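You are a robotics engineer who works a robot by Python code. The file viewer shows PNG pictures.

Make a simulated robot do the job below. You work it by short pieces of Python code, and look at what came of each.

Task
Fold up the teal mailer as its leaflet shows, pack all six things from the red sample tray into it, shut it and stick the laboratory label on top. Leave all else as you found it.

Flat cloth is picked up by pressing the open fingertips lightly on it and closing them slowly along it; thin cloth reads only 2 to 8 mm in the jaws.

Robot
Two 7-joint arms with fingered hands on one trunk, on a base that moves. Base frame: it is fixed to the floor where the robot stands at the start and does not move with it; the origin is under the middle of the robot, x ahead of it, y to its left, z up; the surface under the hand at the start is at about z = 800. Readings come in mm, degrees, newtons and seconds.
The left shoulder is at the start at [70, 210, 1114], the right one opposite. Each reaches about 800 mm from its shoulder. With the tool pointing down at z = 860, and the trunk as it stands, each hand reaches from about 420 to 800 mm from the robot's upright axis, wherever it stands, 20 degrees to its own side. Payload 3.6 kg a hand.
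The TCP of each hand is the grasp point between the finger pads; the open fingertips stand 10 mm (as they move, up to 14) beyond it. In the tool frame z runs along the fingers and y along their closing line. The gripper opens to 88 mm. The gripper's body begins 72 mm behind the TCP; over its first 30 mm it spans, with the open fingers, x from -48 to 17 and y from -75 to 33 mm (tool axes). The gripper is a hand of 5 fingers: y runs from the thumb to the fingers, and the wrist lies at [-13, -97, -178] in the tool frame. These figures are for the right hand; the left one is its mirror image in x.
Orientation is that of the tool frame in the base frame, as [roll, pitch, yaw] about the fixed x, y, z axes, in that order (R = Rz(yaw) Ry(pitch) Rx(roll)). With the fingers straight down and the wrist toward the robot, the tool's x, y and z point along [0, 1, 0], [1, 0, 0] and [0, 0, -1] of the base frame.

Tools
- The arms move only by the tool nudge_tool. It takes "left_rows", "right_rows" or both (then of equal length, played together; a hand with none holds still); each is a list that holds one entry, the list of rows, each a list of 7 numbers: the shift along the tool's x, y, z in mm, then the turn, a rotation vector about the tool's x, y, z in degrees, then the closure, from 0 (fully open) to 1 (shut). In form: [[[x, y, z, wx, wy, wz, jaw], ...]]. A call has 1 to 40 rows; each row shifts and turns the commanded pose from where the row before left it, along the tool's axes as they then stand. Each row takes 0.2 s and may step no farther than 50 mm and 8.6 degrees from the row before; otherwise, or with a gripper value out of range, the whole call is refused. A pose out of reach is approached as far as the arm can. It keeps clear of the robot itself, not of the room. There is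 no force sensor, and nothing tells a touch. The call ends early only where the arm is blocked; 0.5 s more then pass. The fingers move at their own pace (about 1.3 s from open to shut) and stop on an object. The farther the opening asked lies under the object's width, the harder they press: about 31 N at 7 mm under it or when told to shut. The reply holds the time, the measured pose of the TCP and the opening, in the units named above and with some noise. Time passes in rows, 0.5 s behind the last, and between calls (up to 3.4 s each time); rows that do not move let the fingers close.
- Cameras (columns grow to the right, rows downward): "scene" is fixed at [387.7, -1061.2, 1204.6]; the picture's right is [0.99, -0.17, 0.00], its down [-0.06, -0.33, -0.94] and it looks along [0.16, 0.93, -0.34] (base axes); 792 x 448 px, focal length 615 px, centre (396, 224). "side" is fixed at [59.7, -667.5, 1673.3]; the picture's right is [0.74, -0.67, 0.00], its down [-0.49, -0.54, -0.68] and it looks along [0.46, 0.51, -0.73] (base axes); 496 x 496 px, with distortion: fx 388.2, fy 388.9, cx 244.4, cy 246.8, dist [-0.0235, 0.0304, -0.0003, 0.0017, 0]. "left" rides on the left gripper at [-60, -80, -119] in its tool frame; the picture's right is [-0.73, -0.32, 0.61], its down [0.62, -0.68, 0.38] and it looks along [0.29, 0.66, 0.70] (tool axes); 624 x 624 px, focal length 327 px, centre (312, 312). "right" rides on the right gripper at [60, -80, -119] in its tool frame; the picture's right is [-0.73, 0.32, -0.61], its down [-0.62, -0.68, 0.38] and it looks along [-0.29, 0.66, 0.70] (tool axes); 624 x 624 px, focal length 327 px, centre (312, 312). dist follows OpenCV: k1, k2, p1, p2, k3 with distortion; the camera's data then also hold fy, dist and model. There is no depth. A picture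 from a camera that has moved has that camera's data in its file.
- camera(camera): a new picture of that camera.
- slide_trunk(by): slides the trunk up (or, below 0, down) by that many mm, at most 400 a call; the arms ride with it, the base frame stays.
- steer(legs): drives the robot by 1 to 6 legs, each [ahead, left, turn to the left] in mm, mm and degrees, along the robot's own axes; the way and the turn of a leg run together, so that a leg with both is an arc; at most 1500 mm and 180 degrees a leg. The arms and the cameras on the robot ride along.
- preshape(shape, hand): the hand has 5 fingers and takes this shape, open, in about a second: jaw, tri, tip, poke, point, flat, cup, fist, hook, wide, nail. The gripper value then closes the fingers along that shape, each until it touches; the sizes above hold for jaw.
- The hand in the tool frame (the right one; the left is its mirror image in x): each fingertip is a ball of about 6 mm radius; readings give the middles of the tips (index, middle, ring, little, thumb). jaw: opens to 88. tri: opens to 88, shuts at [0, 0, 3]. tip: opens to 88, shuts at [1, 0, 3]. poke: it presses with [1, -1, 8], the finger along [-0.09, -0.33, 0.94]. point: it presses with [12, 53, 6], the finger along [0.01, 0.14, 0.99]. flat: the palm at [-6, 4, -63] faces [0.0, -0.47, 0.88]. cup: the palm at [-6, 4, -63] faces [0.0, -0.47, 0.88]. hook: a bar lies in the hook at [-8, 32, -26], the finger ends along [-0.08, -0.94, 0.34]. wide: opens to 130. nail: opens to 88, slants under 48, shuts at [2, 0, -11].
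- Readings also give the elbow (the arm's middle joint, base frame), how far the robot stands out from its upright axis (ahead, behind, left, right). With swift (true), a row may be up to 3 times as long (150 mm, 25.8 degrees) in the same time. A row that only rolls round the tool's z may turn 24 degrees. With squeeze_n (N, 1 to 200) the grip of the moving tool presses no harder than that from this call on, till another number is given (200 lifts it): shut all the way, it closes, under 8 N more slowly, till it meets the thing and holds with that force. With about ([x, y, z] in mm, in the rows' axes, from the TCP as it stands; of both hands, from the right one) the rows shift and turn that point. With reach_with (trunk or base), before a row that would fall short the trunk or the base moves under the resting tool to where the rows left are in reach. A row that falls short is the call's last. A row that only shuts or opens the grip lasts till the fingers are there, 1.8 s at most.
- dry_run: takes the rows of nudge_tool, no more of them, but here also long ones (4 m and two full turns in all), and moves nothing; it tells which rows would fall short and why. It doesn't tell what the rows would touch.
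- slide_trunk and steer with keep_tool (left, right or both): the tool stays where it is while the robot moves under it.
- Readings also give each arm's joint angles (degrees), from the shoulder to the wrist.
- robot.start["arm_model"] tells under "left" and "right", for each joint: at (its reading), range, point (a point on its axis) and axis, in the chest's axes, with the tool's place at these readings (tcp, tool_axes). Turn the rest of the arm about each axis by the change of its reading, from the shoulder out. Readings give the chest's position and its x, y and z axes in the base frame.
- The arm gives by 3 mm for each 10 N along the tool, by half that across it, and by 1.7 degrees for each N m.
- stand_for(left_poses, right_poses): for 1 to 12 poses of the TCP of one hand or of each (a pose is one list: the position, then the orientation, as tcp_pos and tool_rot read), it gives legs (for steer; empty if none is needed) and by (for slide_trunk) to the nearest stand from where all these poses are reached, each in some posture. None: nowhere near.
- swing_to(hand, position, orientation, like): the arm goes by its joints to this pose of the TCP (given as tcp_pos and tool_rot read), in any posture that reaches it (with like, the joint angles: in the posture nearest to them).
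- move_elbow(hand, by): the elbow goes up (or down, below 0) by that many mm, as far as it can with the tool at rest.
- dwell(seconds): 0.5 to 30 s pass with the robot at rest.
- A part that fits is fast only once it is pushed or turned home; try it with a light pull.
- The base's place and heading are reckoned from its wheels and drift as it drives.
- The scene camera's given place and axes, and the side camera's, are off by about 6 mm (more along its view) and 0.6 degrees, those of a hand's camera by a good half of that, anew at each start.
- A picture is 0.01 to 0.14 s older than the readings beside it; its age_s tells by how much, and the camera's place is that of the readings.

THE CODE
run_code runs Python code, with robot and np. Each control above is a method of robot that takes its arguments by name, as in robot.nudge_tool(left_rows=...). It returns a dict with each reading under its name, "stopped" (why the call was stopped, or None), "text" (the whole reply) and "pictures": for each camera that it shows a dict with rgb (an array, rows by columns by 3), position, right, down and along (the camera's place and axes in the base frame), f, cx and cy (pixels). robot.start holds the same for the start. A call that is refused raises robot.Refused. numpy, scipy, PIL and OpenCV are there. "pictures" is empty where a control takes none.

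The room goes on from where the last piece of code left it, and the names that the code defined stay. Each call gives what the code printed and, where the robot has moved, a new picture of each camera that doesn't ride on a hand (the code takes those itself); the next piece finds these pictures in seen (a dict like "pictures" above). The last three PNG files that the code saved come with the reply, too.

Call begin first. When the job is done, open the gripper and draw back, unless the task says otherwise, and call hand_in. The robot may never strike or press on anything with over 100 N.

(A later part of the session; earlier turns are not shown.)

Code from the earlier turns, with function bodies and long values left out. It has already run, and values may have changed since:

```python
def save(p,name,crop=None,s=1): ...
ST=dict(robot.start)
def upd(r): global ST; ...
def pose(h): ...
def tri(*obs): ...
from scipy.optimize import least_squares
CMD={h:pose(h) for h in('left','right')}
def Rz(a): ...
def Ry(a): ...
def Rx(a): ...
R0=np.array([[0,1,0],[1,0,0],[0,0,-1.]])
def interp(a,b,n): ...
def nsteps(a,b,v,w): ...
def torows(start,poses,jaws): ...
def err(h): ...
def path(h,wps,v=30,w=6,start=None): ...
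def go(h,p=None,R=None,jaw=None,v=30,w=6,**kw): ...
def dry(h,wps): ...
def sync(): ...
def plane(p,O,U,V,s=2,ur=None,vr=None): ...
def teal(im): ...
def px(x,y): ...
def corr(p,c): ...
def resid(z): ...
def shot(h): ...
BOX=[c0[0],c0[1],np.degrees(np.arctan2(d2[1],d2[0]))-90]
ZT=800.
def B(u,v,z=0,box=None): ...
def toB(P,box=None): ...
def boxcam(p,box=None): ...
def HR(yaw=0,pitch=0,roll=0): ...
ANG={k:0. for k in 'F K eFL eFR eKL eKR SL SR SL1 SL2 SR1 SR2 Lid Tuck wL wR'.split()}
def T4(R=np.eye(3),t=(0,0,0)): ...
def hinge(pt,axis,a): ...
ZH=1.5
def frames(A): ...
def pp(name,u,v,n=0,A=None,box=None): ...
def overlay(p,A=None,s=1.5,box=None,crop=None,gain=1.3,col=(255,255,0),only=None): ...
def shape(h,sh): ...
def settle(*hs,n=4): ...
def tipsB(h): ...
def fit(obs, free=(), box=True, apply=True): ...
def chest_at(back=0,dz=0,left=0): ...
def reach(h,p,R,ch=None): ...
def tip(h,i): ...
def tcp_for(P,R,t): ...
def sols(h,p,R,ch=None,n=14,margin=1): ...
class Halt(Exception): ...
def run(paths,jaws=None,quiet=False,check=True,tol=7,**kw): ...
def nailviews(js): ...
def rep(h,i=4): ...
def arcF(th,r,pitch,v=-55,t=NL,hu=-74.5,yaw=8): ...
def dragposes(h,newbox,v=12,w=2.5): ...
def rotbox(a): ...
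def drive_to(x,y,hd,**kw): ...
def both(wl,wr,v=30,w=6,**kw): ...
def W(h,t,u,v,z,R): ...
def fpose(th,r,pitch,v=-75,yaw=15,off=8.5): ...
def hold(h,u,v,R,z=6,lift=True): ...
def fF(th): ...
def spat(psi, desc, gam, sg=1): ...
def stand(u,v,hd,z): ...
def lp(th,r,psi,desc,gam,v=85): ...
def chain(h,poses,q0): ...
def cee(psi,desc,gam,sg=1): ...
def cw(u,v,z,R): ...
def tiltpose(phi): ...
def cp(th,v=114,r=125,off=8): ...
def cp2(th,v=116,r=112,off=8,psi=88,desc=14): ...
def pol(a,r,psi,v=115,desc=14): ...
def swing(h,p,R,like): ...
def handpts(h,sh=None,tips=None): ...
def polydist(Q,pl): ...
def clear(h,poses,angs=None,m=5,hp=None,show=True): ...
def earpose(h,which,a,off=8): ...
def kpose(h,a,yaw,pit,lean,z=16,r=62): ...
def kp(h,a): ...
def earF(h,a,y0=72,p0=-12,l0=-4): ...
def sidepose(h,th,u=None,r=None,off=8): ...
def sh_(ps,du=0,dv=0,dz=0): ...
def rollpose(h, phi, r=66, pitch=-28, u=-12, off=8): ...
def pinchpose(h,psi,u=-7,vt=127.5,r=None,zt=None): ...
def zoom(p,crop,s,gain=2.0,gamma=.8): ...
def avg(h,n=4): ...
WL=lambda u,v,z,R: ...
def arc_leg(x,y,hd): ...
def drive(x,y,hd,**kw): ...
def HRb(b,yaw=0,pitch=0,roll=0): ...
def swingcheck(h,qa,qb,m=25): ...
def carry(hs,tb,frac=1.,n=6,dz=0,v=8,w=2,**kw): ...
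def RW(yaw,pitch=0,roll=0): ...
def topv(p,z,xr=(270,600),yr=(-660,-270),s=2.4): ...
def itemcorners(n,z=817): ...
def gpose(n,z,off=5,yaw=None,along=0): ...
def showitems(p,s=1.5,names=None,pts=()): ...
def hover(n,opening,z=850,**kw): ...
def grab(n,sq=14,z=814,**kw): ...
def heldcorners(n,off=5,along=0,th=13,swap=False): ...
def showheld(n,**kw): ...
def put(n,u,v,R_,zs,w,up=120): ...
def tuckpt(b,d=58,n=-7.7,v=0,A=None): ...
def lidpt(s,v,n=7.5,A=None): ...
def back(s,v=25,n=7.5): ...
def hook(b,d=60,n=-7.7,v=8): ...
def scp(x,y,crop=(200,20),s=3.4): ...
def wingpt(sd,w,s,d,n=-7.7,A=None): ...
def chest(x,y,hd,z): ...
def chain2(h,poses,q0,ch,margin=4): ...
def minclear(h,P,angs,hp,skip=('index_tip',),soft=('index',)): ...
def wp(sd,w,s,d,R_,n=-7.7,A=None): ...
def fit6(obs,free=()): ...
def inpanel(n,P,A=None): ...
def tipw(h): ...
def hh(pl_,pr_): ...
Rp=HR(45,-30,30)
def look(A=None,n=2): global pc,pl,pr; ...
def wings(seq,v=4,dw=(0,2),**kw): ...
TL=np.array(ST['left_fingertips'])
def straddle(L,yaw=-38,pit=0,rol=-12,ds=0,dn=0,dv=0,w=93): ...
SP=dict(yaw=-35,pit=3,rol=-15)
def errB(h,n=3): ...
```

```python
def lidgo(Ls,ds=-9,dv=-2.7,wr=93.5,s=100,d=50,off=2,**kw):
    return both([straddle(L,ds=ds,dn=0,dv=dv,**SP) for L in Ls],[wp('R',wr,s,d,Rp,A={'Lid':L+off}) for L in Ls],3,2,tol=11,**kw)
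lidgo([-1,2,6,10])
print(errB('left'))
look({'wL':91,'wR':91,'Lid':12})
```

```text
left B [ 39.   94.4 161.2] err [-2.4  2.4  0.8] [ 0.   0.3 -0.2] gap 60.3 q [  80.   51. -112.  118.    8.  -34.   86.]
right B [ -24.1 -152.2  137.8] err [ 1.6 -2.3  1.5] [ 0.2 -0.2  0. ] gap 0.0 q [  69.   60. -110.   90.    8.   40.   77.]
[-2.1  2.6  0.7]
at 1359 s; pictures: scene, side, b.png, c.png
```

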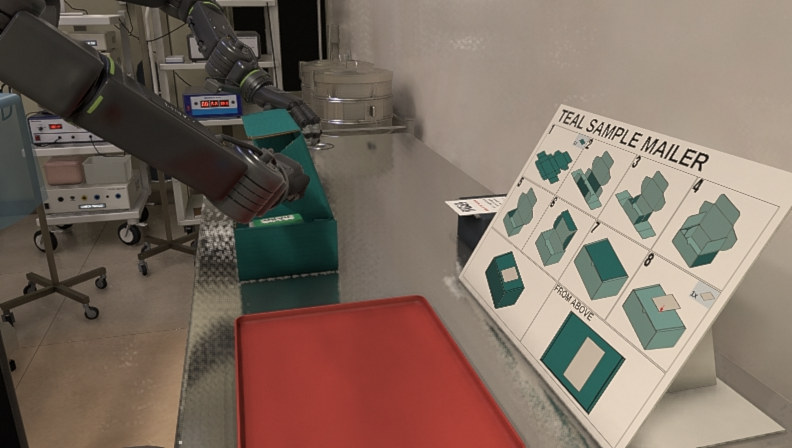

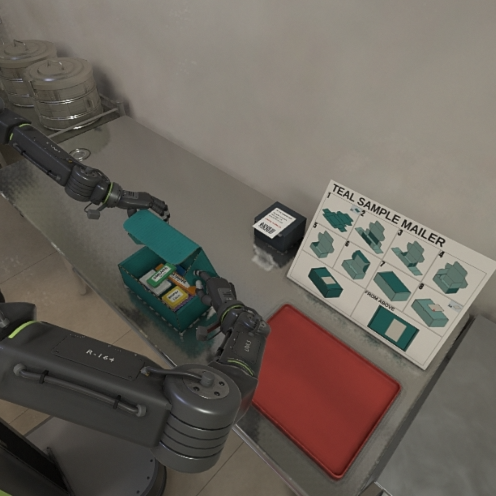

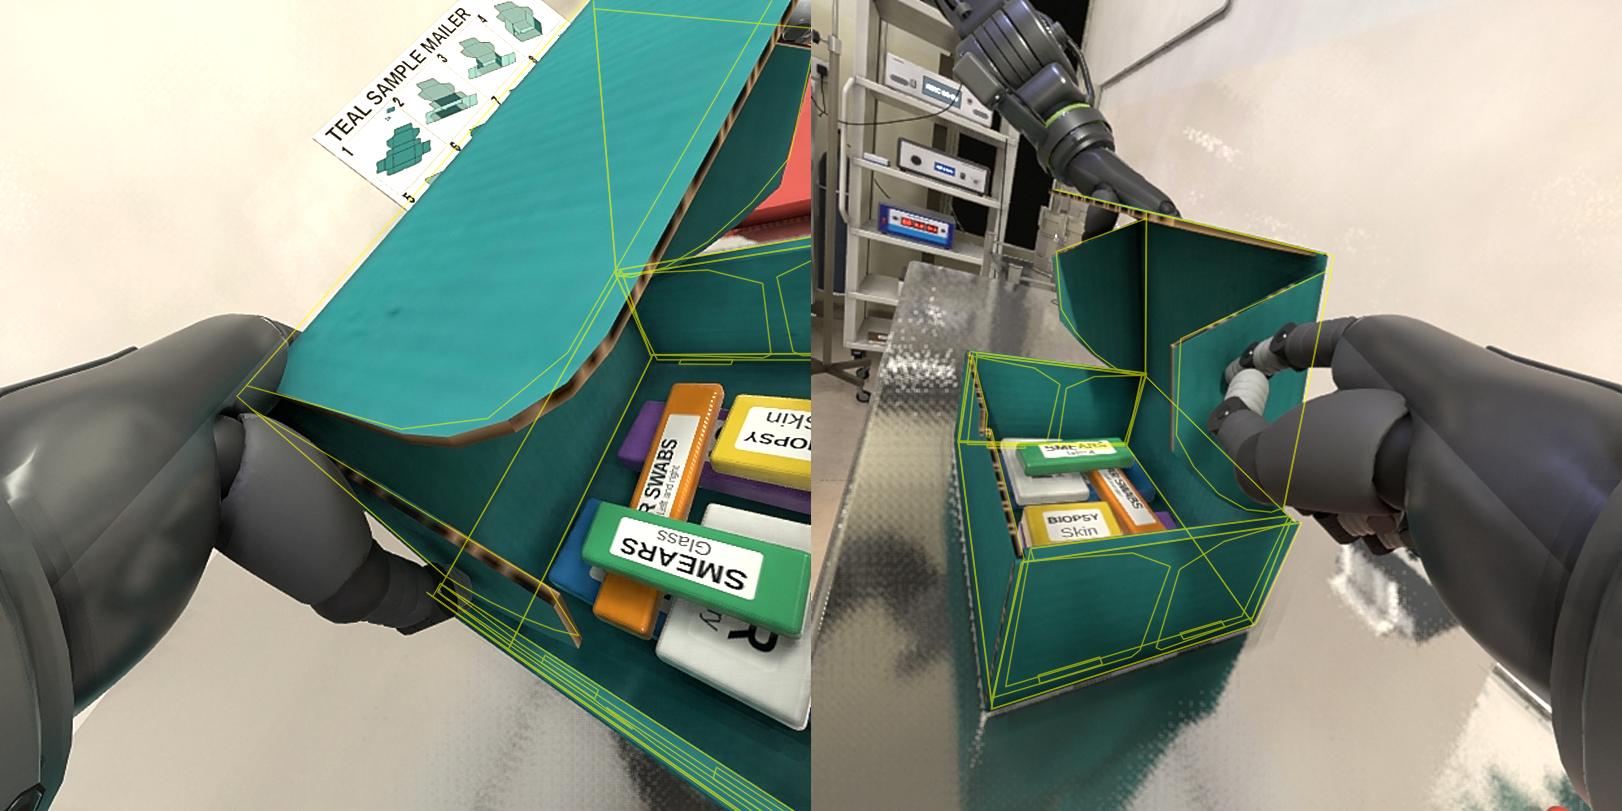

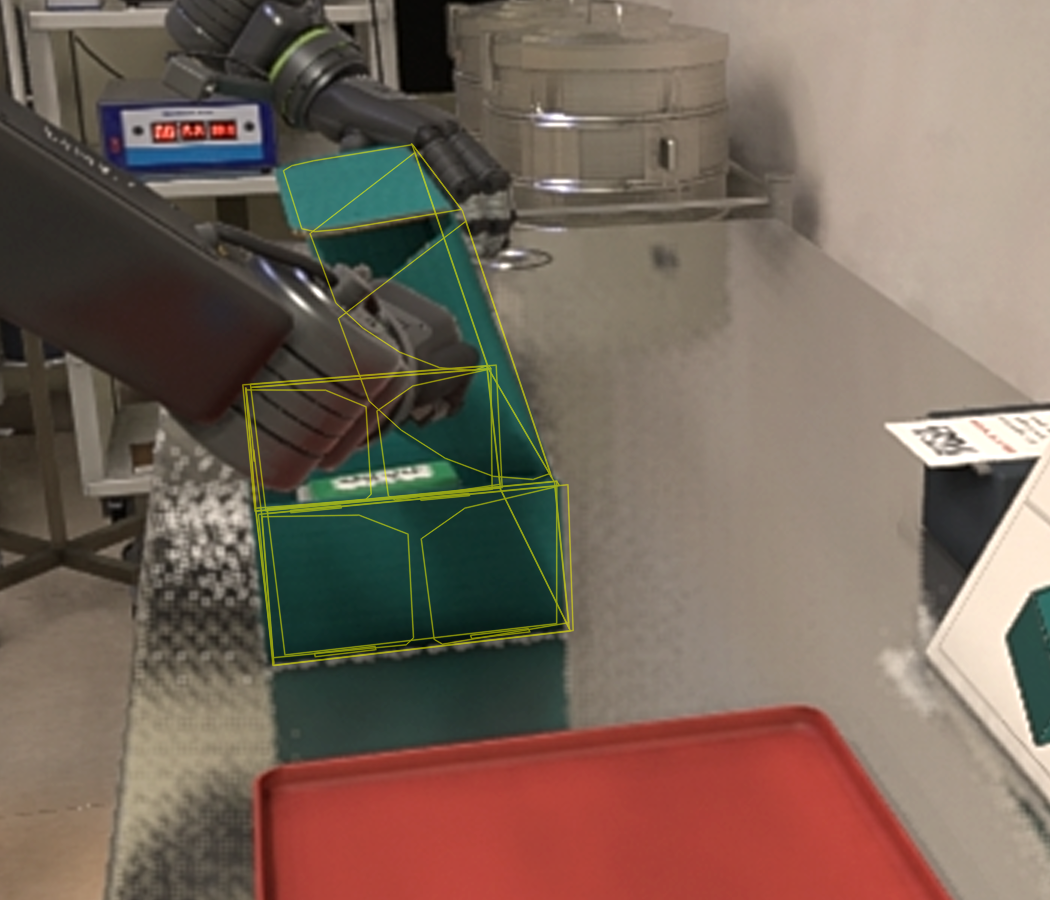

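```python
lidgo([14,19,24],ds=-10,off=3.5)
print(errB('left'))
look({'wL':91,'wR':91,'Lid':28})
```

```text
left B [ 22.4  94.2 151.3] err [-2.1  2.2  1.5] [-0.2  0.1 -0.1] gap 61.8 q [  66.   53. -107.  122.  -20.  -44.   93.]
right B [ -45.5 -150.5  113.6] err [-0.5 -0.8  0.4] [ 0.3 -0.2 -0. ] gap 0.3 q [  64.   60. -109.   90.    9.   40.   72.]
[-1.7  2.3  1.4]
at 1363 s; pictures: scene, side, b.png, c.png
```

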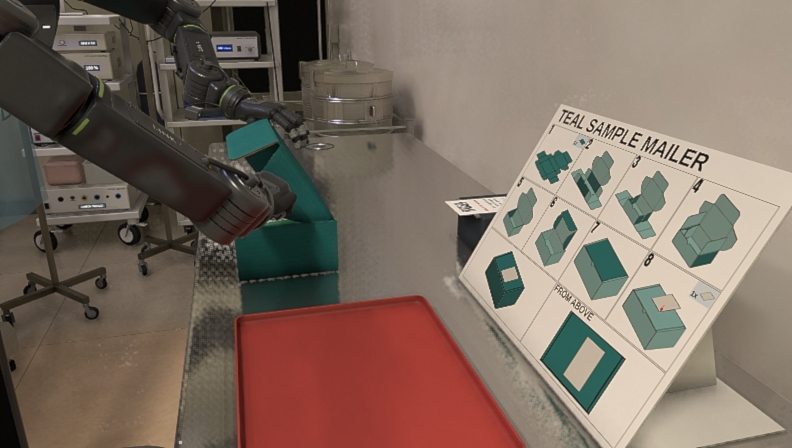

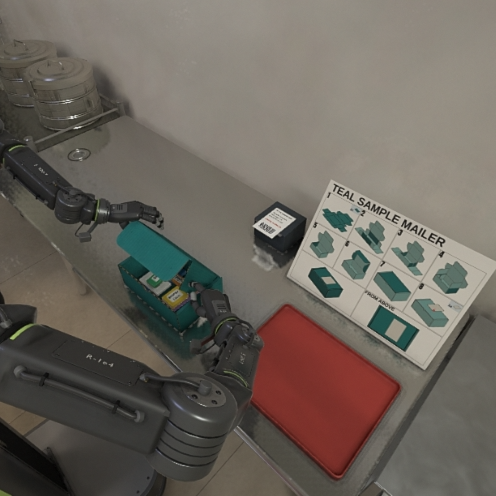

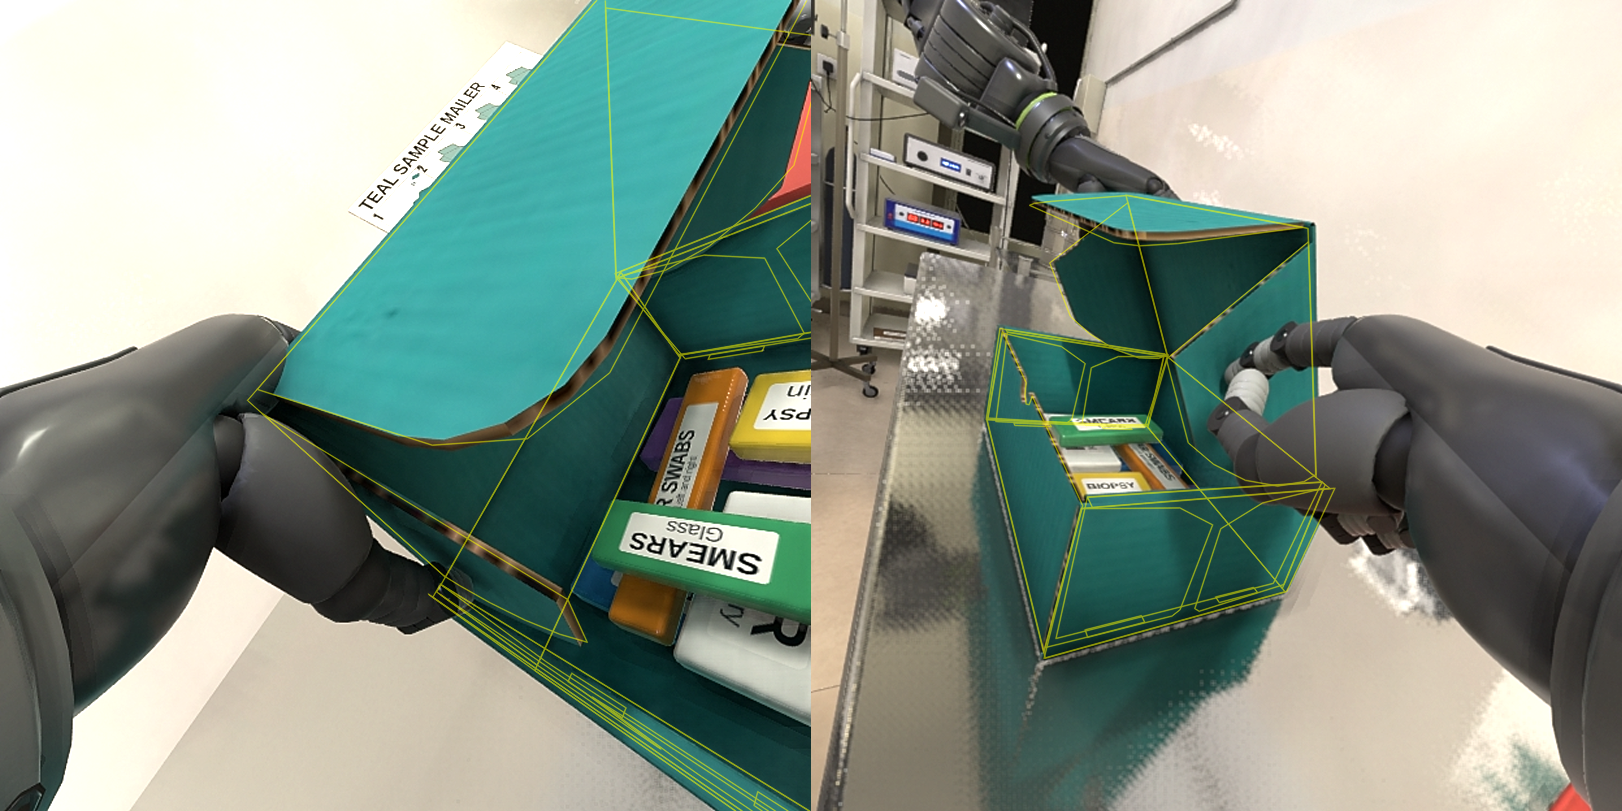

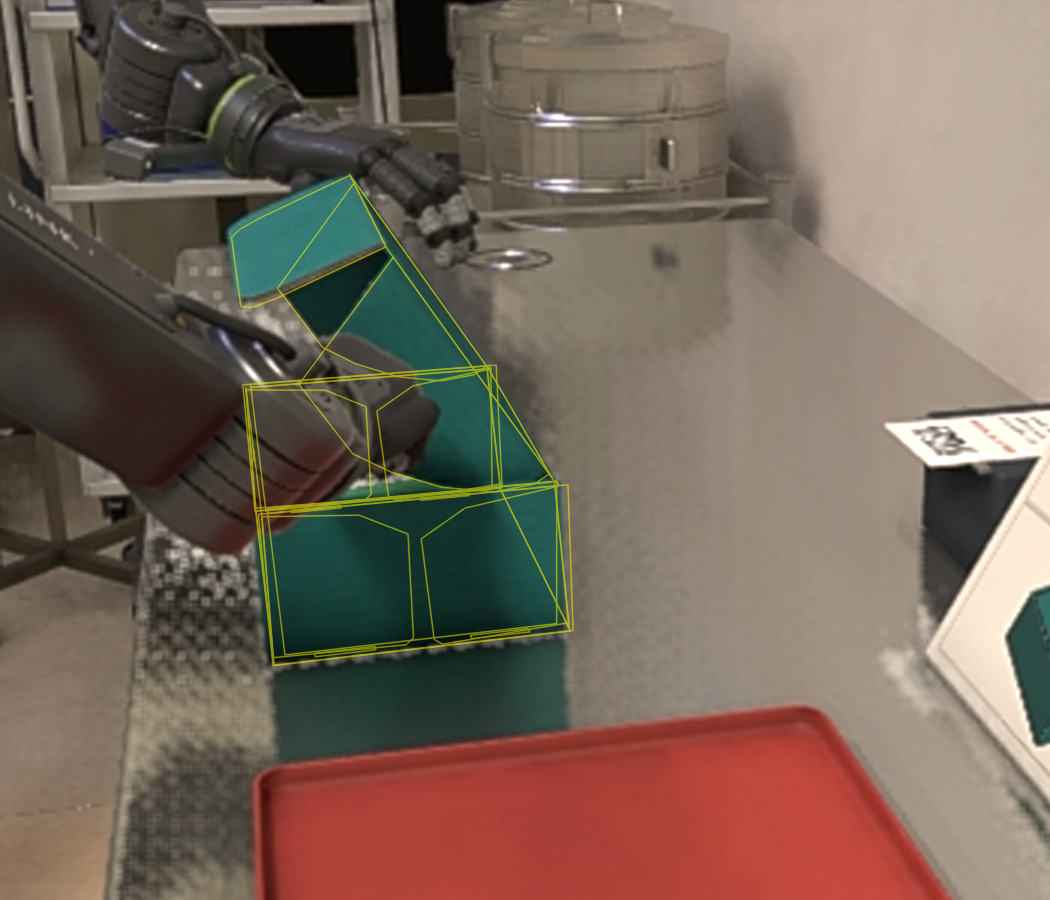

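```python
Ls=[29,34,39,43]
clear('right',[wp('R',93,104,46,Rp,A={'Lid':L+3}) for L in Ls],[{'Lid':L+3,'wR':92} for L in Ls],m=8)
clear('left',[straddle(L,ds=-7,dn=0,dv=0,**SP) for L in Ls],[{'Lid':L+3,'wL':91} for L in Ls],m=8)
lidgo(Ls,ds=-10,off=3,s=104,d=46,wr=93)
print(errB('left'))
look({'wL':91,'wR':91,'Lid':46})
```

```text
right 4 poses; index_tip/wR:0.2@3, index/wR:2.5@0
left 4 poses; palm/Lid:-1.5@0, palm/Tuck:-1.5@0, thumb_tip/wL:-0.6@3, thumb/wL:-0.1@0, palm/wL:3.6@3, index/Lid:7.0@0, index/Tuck:7.0@0, thumb/Tuck:7.0@0
left B [  3.7  92.3 132.3] err [-2.1  0.3  1.6] [-0.3  0.2 -0.2] gap 61.0 q [  52.   51. -107.  119.  -54.  -54.  100.]
right B [ -59.5 -152.    85. ] err [ 0.1 -1.6 -0.8] [ 0.4 -0.1  0.1] gap 0.0 q [  59.   59. -108.   88.   10.   40.   68.]
[-2.   0.6  1.5]
at 1368 s; pictures: scene, side, b.png, c.png
```

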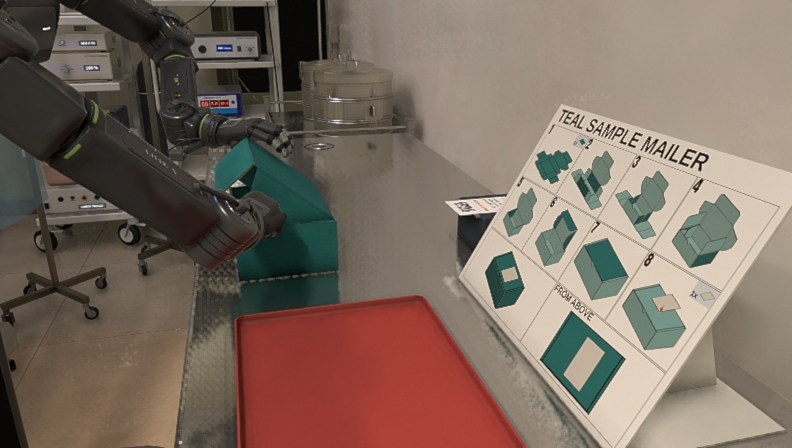

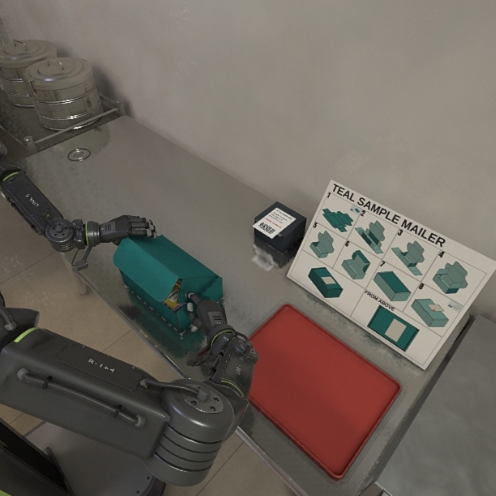

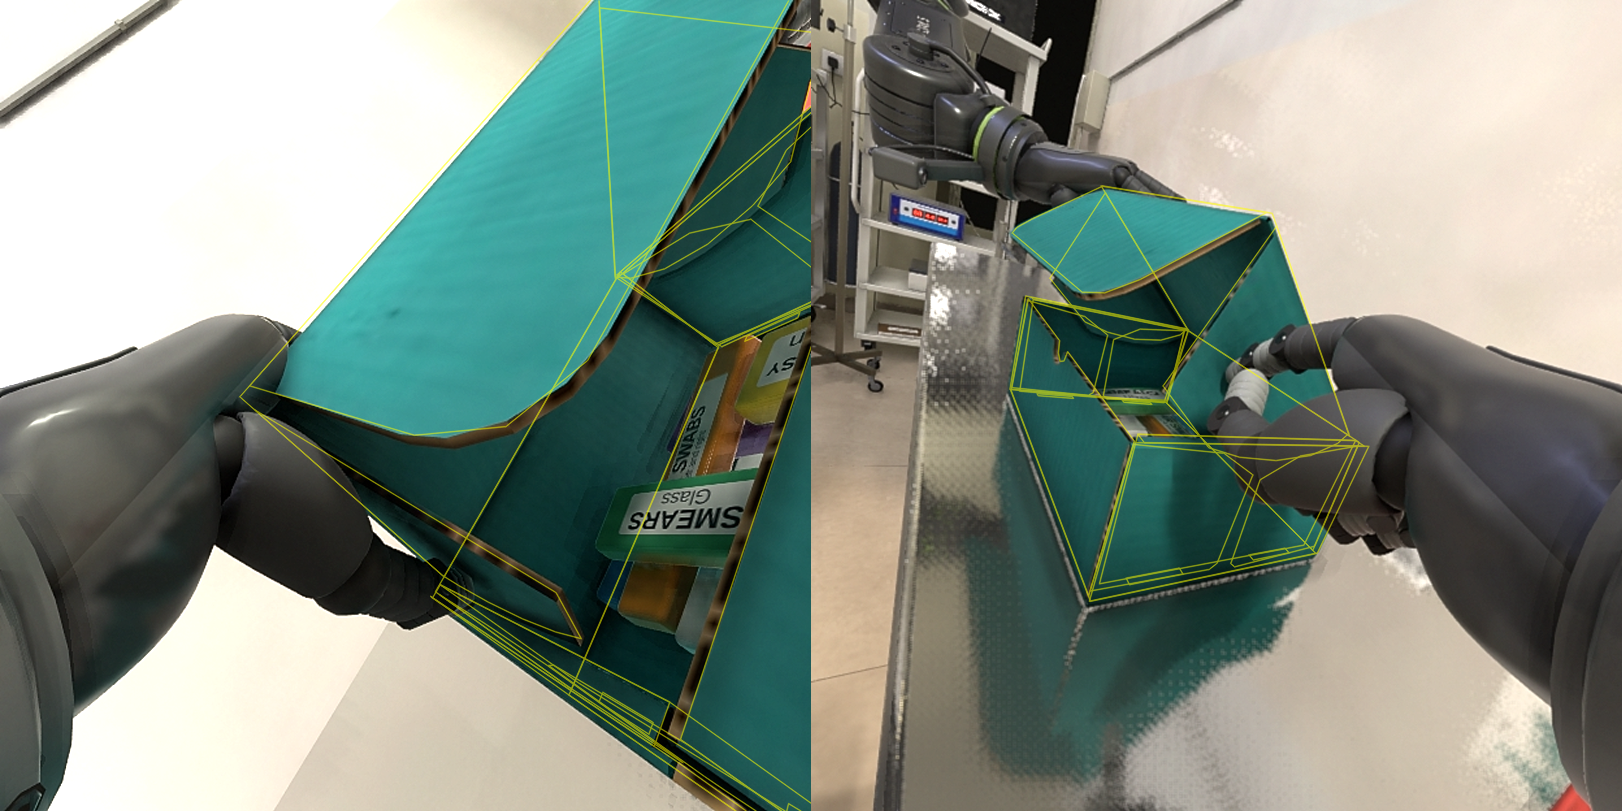

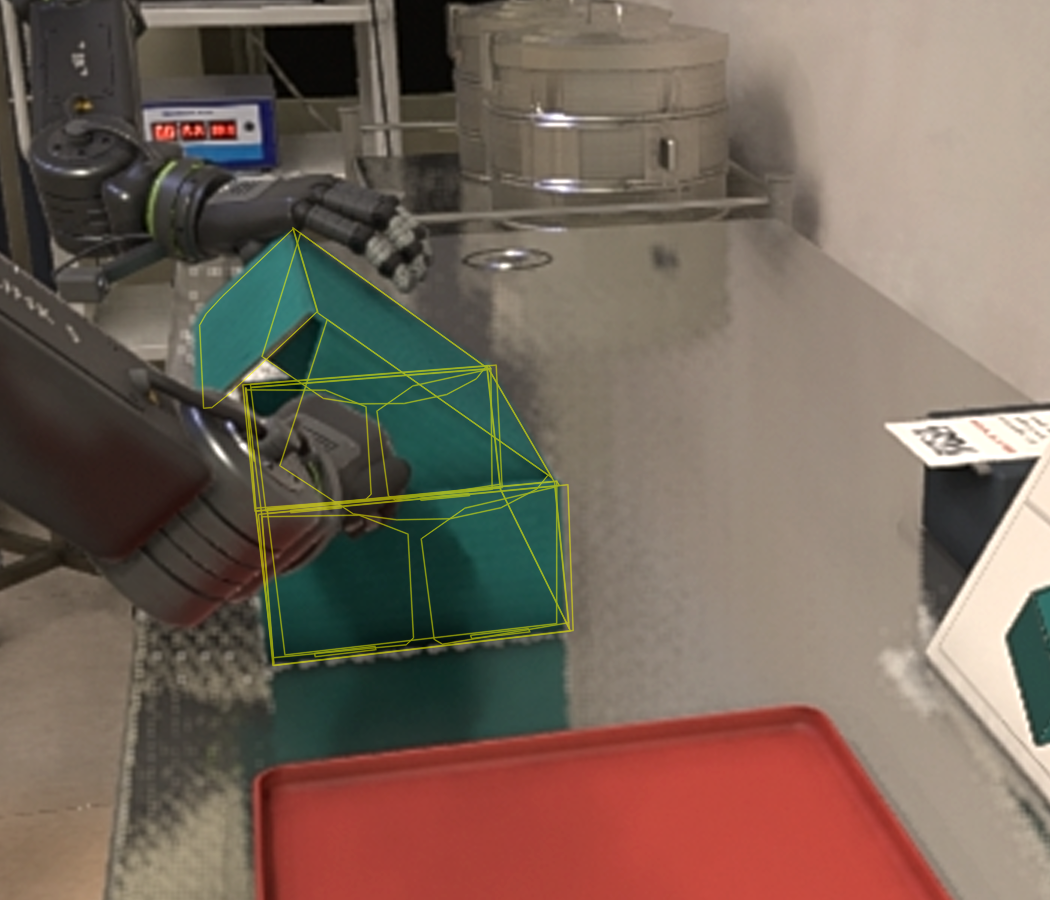

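```python
ANG.update(Lid=46.5,wL=89,wR=89)
go('right',*sh_(CMD['right'],-3,-12,2),v=4,quiet=True)
go('right',*sh_(CMD['right'],-20,-50,50),v=20)
run({'left':path('left',[straddle(41,ds=-6,dv=3,**SP),straddle(37,ds=-3,dv=5,**SP),straddle(33,ds=0,dv=6,**SP)],3,2)})
upd(robot.dwell(seconds=1))
look({'Lid':42})
```

```text
right B [ -80.8 -213.2  137.8] err [ 1.7 -0.7 -0. ] [ 0.2 -0.2  0.1] gap 80.7 q [  66.   71. -110.   93.    4.   47.   75.]
left B [  8.4 102.7 150.7] err [-0.7  2.2  1.2] [-0.1  0.1 -0.2] gap 59.1 q [  60.   54. -107.  124.  -37.  -49.   96.]
at 1374 s; pictures: scene, side, b.png, c.png
```

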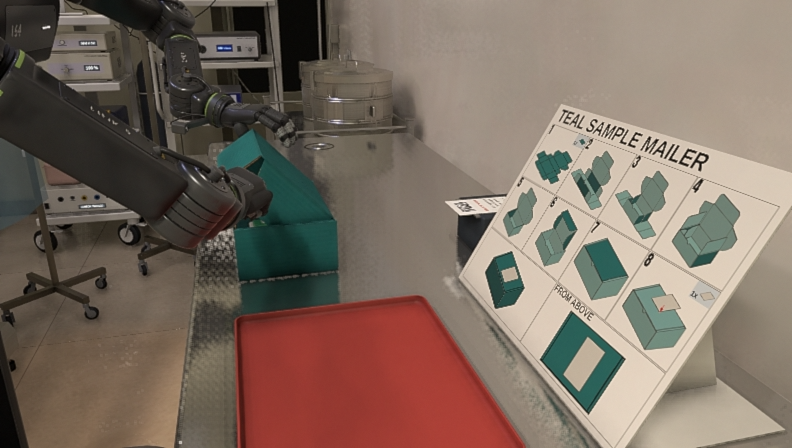

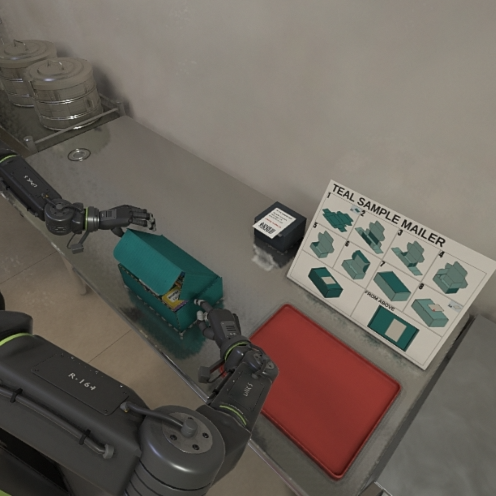

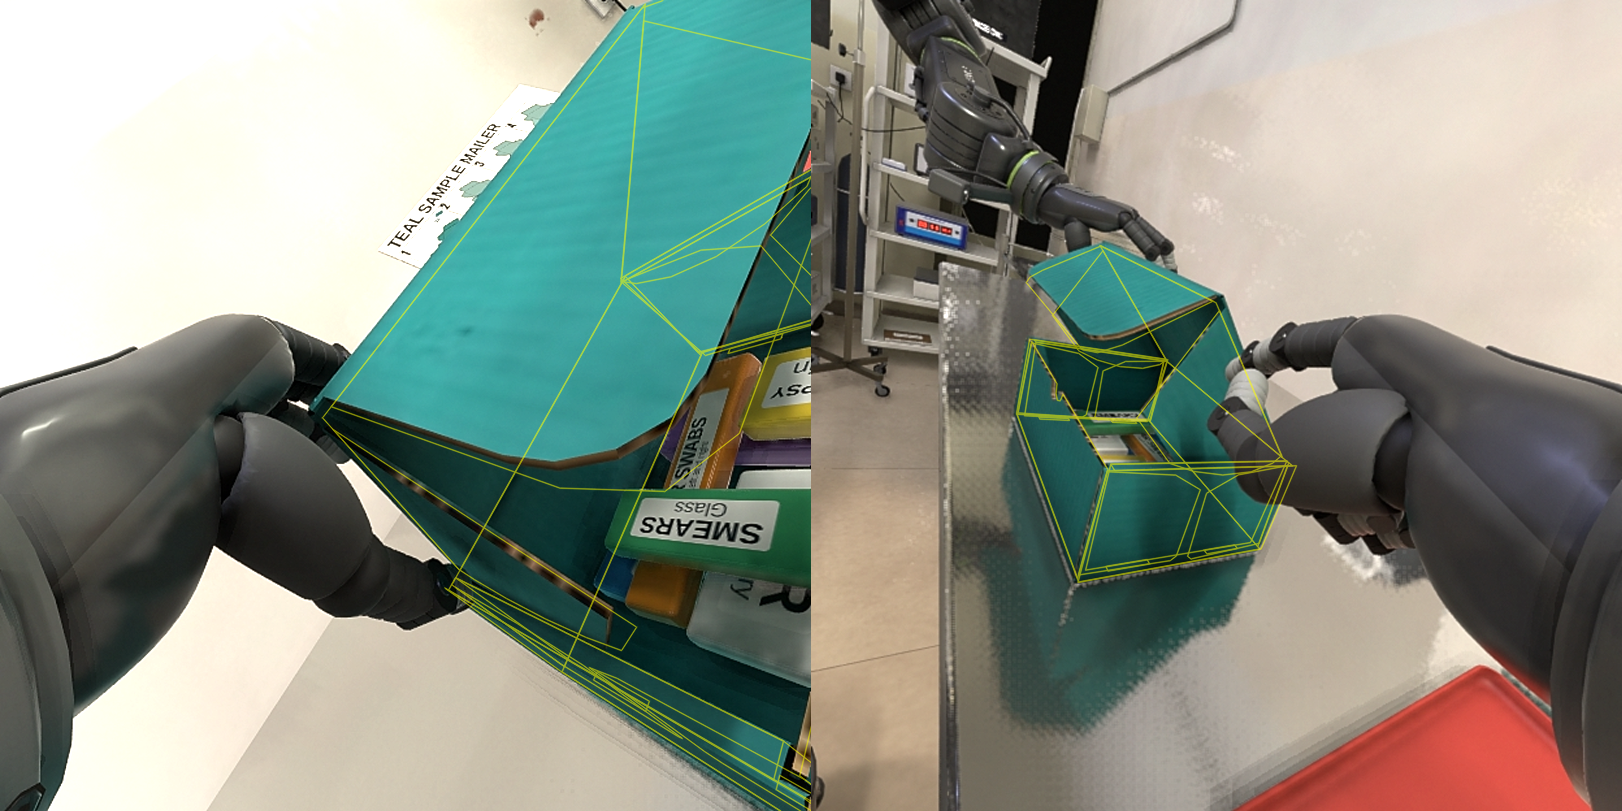

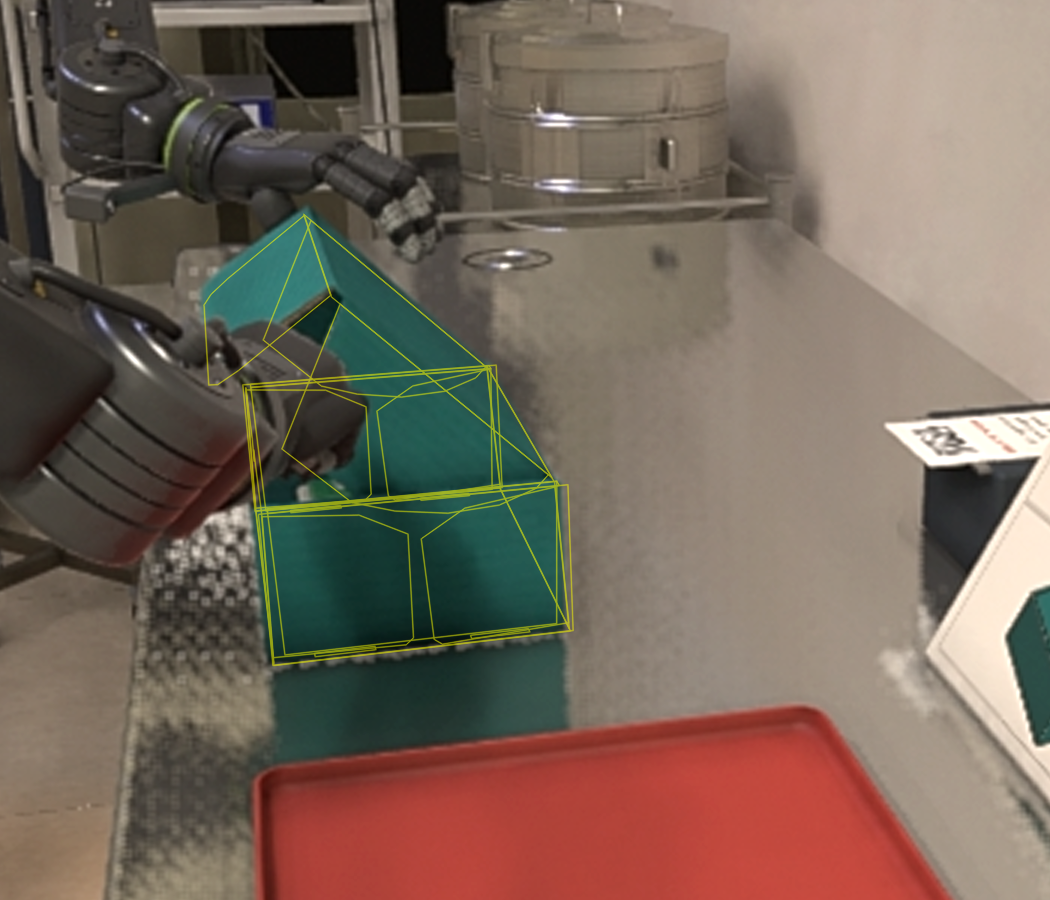

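```python
run({'left':path('left',[straddle(30,ds=5,dv=12,**SP),straddle(27,ds=18,dv=30,**SP)],4,2)})
upd(robot.dwell(seconds=3))
look({'Lid':40})
```

```text
left B [  5.1 125.3 171.6] err [-1.9  0.7  0.3] [-0.5 -0.1 -0.3] gap 59.1 q [  65.   61. -107.  129.  -26.  -43.   93.]
at 1380 s; pictures: scene, side, b.png, c.png
```

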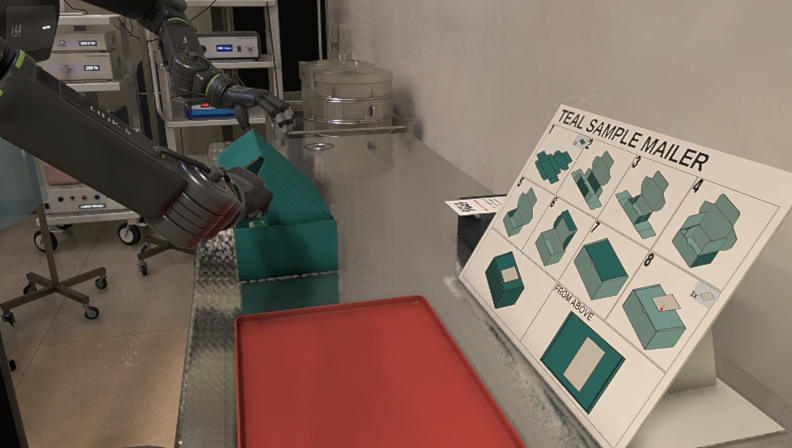

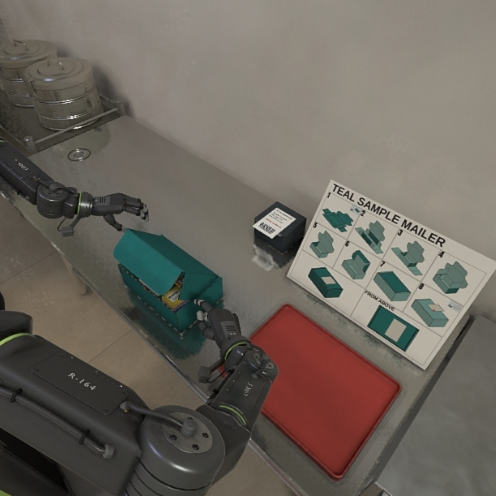

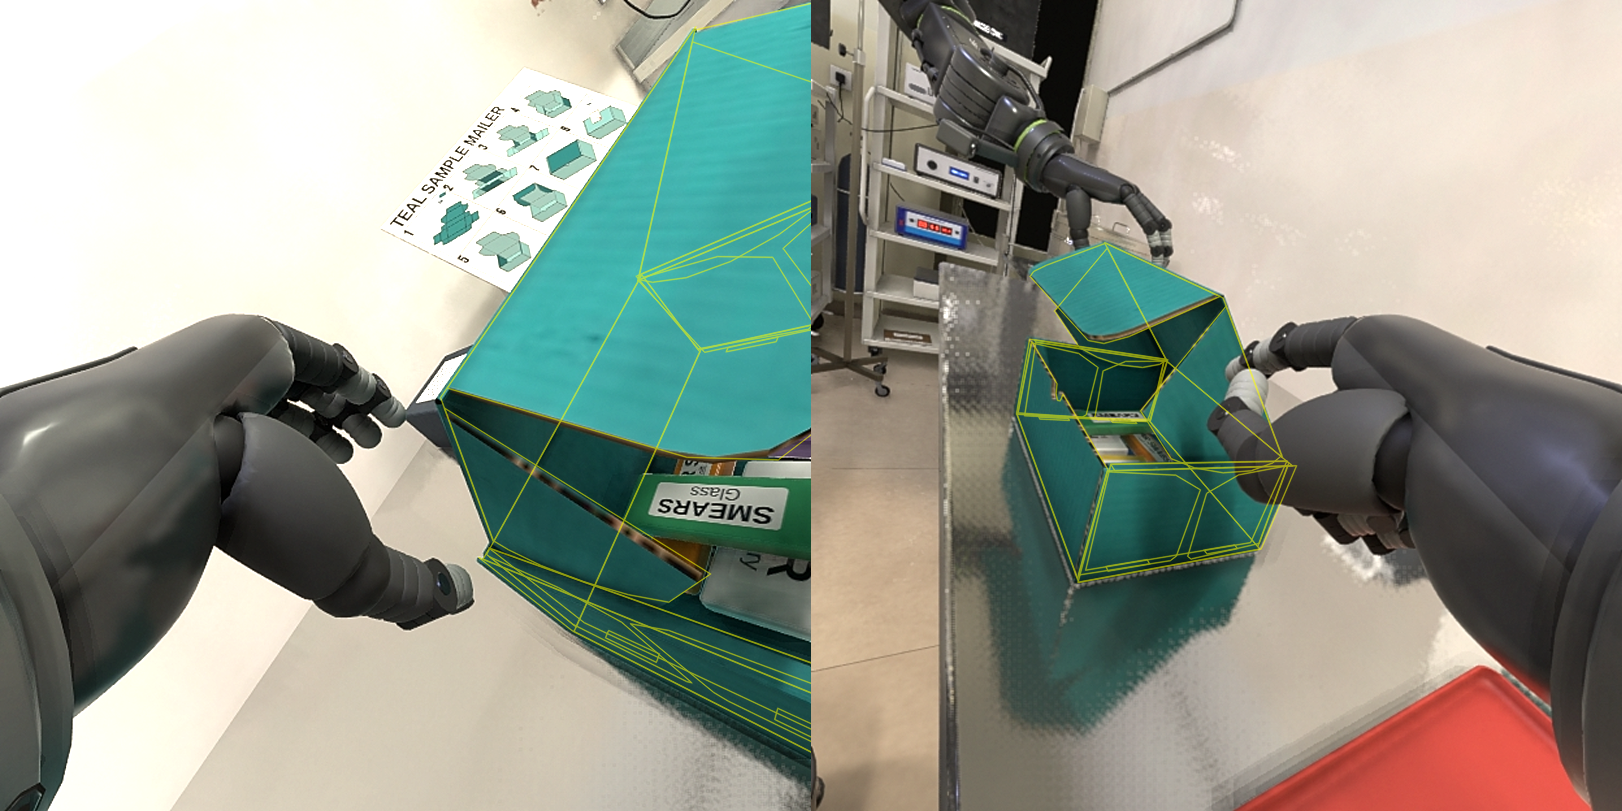

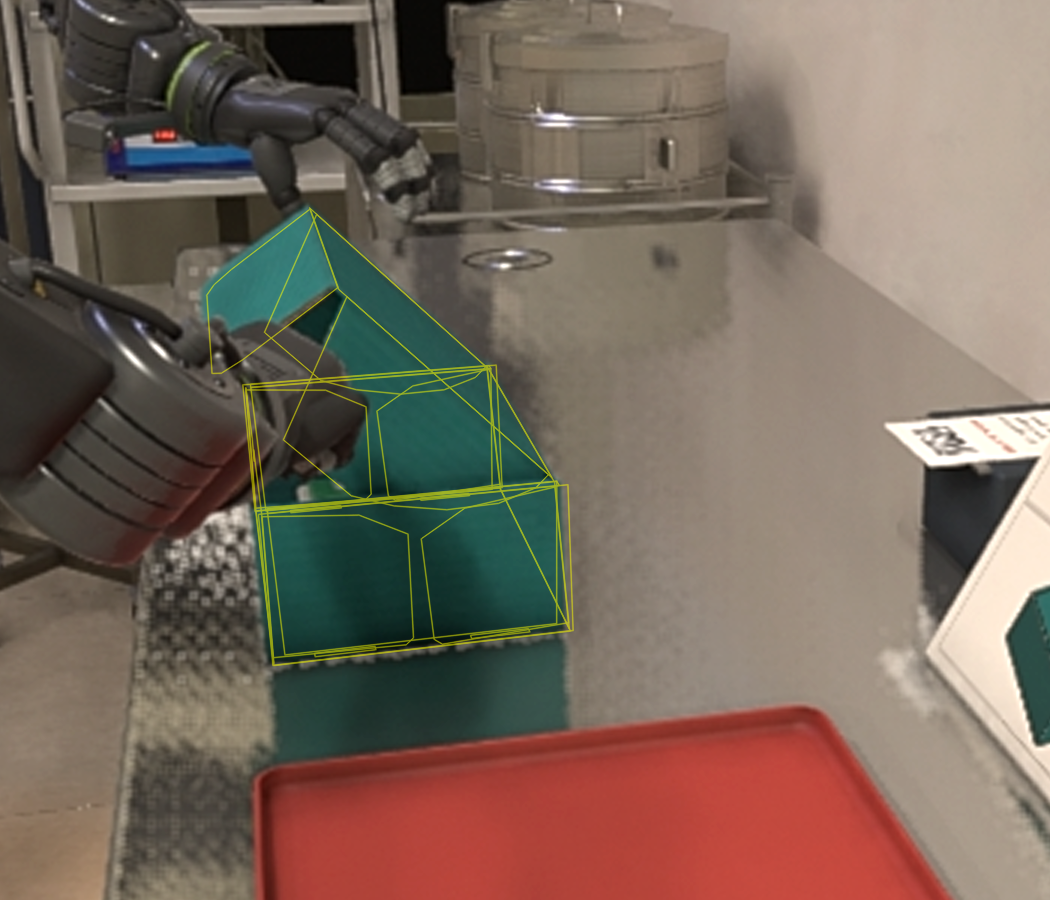

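```python
ANG.update(Lid=40,Tuck=80,wL=88,wR=88)
def pinch(L,b,yaw=-30,pit=-15,rol=0,v=35,nf=-7.6,nt=-8.5,h='left',T=None):
    T=TL if T is None else T
    A={'Lid':L,'Tuck':b}
    R_=Rz(BOX[2])@Ry(pit)@Rx(rol)@Rz(yaw)@R0
    def f(x):
        p=B(x[0],v,x[1])
        F_=frames({**ANG,**A})
        def nn(n,P):
            M=np.linalg.inv(F_[n]);y=Rz(-BOX[2])@(P-np.array([BOX[0],BOX[1],ZT]));return (M[:3,:3]@y+M[:3,3])[2]-ZH
        return [max(nn('Lid',p+R_@T[i]) for i in range(3))-nf,nn('Tuck',p+R_@T[4])-nt]
    s=least_squares(f,[-40.,140.]);return B(s.x[0],v,s.x[1]),R_
for yaw,pit,rol in ((-20,-15,0),(-30,-15,0),(-30,-15,-10),(-40,-15,-10),(-30,-25,-10)):
    seq=[(40,80),(42,109),(56,109),(62,107)]
    P=[pinch(L,b,yaw,pit,rol) for L,b in seq]
    print(yaw,pit,rol,[(round(inpanel('Tuck',p+R_@TL[4],{'Lid':L,'Tuck':b})[0]-308.5),round(inpanel('Lid',p+R_@TL[0],{'Lid':L})[0]-160.5)) for (p,R_),(L,b) in zip(P,seq)])
    clear('left',P,[{'Lid':L,'Tuck':b} for L,b in seq],m=6)
    print([(c[0],c[1]) for c in chain('left',P[::3],ST['left_joint angles'])])
print(ST['chest position'],ST['robot x, y, heading'])
```

```text
-20 -15 0 [(52, 135), (48, 108), (38, 99), (33, 97)]
left 4 poses; thumb_tip/Tuck:-0.3@3, index_tip/Lid:0.1@3, thumb/Tuck:1.3@3, middle_tip/Lid:3.6@3, index/Lid:4.5@0
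[(array([ 108.,    7., -139.,  131.,   24.,  -77.,  133.]), np.float64(0.0)), (array([  99.,    5., -143.,  124.,   18.,  -77.,  135.]), np.float64(1.4))]
-30 -15 0 [(46, 137), (42, 113), (33, 104), (29, 103)]
left 4 poses; thumb_tip/Tuck:-0.2@2, index_tip/Lid:0.1@3, thumb/Tuck:1.4@3, index/Lid:4.3@0, middle_tip/Lid:4.9@3
[(array([  92.,   25., -123.,  132.,   16.,  -77.,  102.]), np.float64(0.0)), (array([  84.,   23., -127.,  125.,    8.,  -76.,  105.]), np.float64(0.0))]
-30 -15 -10 [(50, 143), (46, 118), (38, 108), (34, 106)]
left 4 poses; thumb_tip/Tuck:-0.2@3, index_tip/Lid:0.1@2, index_tip/Tuck:1.4@0, thumb/Tuck:1.4@3, middle_tip/Lid:3.4@3, index/Lid:4.4@0, index/Tuck:4.4@0
[(array([  69.,   40., -104.,  134.,    4.,  -71.,   87.]), np.float64(0.0)), (array([  63.,   38., -108.,  126.,   -6.,  -66.,   91.]), np.float64(0.0))]
-40 -15 -10 [(43, 147), (40, 125), (34, 116), (30, 114)]
left 4 poses; thumb_tip/Tuck:-0.1@3, index_tip/Tuck:0.1@0, index_tip/Lid:0.1@2, thumb/Tuck:1.5@3, index/Lid:4.3@1, index/Tuck:4.5@0, middle_tip/Lid:4.8@3
[(array([  75.,   42., -109.,  133.,    6.,  -61.,   82.]), np.float64(0.0)), (array([  67.,   40., -111.,  127.,   -5.,  -58.,   85.]), np.float64(0.0))]
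-30 -25 -10 [(52, 154), (50, 126), (44, 114), (41, 112)]
left 4 poses; thumb_tip/Tuck:-0.0@3, index_tip/Lid:0.1@3, index_tip/Tuck:2.0@0, thumb/Tuck:2.5@3, index/Lid:3.9@1, middle_tip/Lid:4.5@3
[(array([  63.,   39., -105.,  135.,  -12.,  -77.,   85.]), np.float64(0.0)), (array([  57.,   37., -108.,  126.,  -21.,  -71.,   90.]), np.float64(0.0))]
[-103.6, -40.1, 1276.0] [-105.6, -38.7, 0.5]
at 1380 s; pictures: none, as the robot has not moved
```

```python
go('left',*sh_(CMD['left'],-15,10,35),v=15)
drive(-180,-50,0,keep_tool='both')
settle('left','right')
pl=avg('left',3);pr=avg('right',3)
save(overlay(pl,s=1.6,gain=1.6),'a.png');save(overlay(pr,s=1.6,gain=1.6),'b.png')
for yaw,rol in ((-20,0),(-30,0),(-30,-8),(-40,-8)):
    seq=[(40,80,-2),(42,109,-8),(56,109,-18),(62,107,-22)]
    P=[pinch(L,b,yaw,pit,rol) for L,b,pit in seq]
    print(yaw,rol,[(round(inpanel('Tuck',p+R_@TL[4],{'Lid':L,'Tuck':b})[0]-308.5),round(inpanel('Lid',p+R_@TL[0],{'Lid':L})[0]-160.5)) for (p,R_),(L,b,_) in zip(P,seq)])
    print([(c[0],c[1]) for c in chain('left',P[::3],ST['left_joint angles'])])
```

```text
left B [-11.2 136.  207.3] err [-3.2  1.2  1. ] [-0.5 -0.2 -0.2] gap 59.1 q [  69.   67. -107.  136.  -20.  -44.   88.]
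[-74. -11.  -0.] None  [-179.2, -45.3, -0.0]
-20 0 [(43, 121), (43, 103), (40, 100), (39, 101)]
[(array([  82.,   32., -103.,  113.,   36.,  -68.,   83.]), np.float64(0.0)), (array([  69.,   29., -110.,  114.,   -1.,  -77.,   95.]), np.float64(0.0))]
-30 0 [(38, 124), (38, 108), (36, 106), (34, 106)]
[(array([  85.,   33., -107.,  113.,   39.,  -58.,   74.]), np.float64(0.0)), (array([  72.,   31., -112.,  116.,   -1.,  -69.,   88.]), np.float64(0.0))]
-30 -8 [(42, 129), (42, 111), (40, 109), (38, 109)]
[(array([  85.,   37., -108.,  115.,   34.,  -50.,   80.]), np.float64(0.0)), (array([  69.,   36., -111.,  116.,   -8.,  -61.,   93.]), np.float64(0.0))]
-40 -8 [(37, 134), (36, 119), (34, 117), (33, 117)]
[(array([  91.,   37., -116.,  114.,   37.,  -39.,   74.]), np.float64(0.0)), (array([  72.,   38., -113.,  117.,   -7.,  -53.,   86.]), np.float64(0.0))]
at 1386 s; pictures: scene, side, a.png, b.png
```

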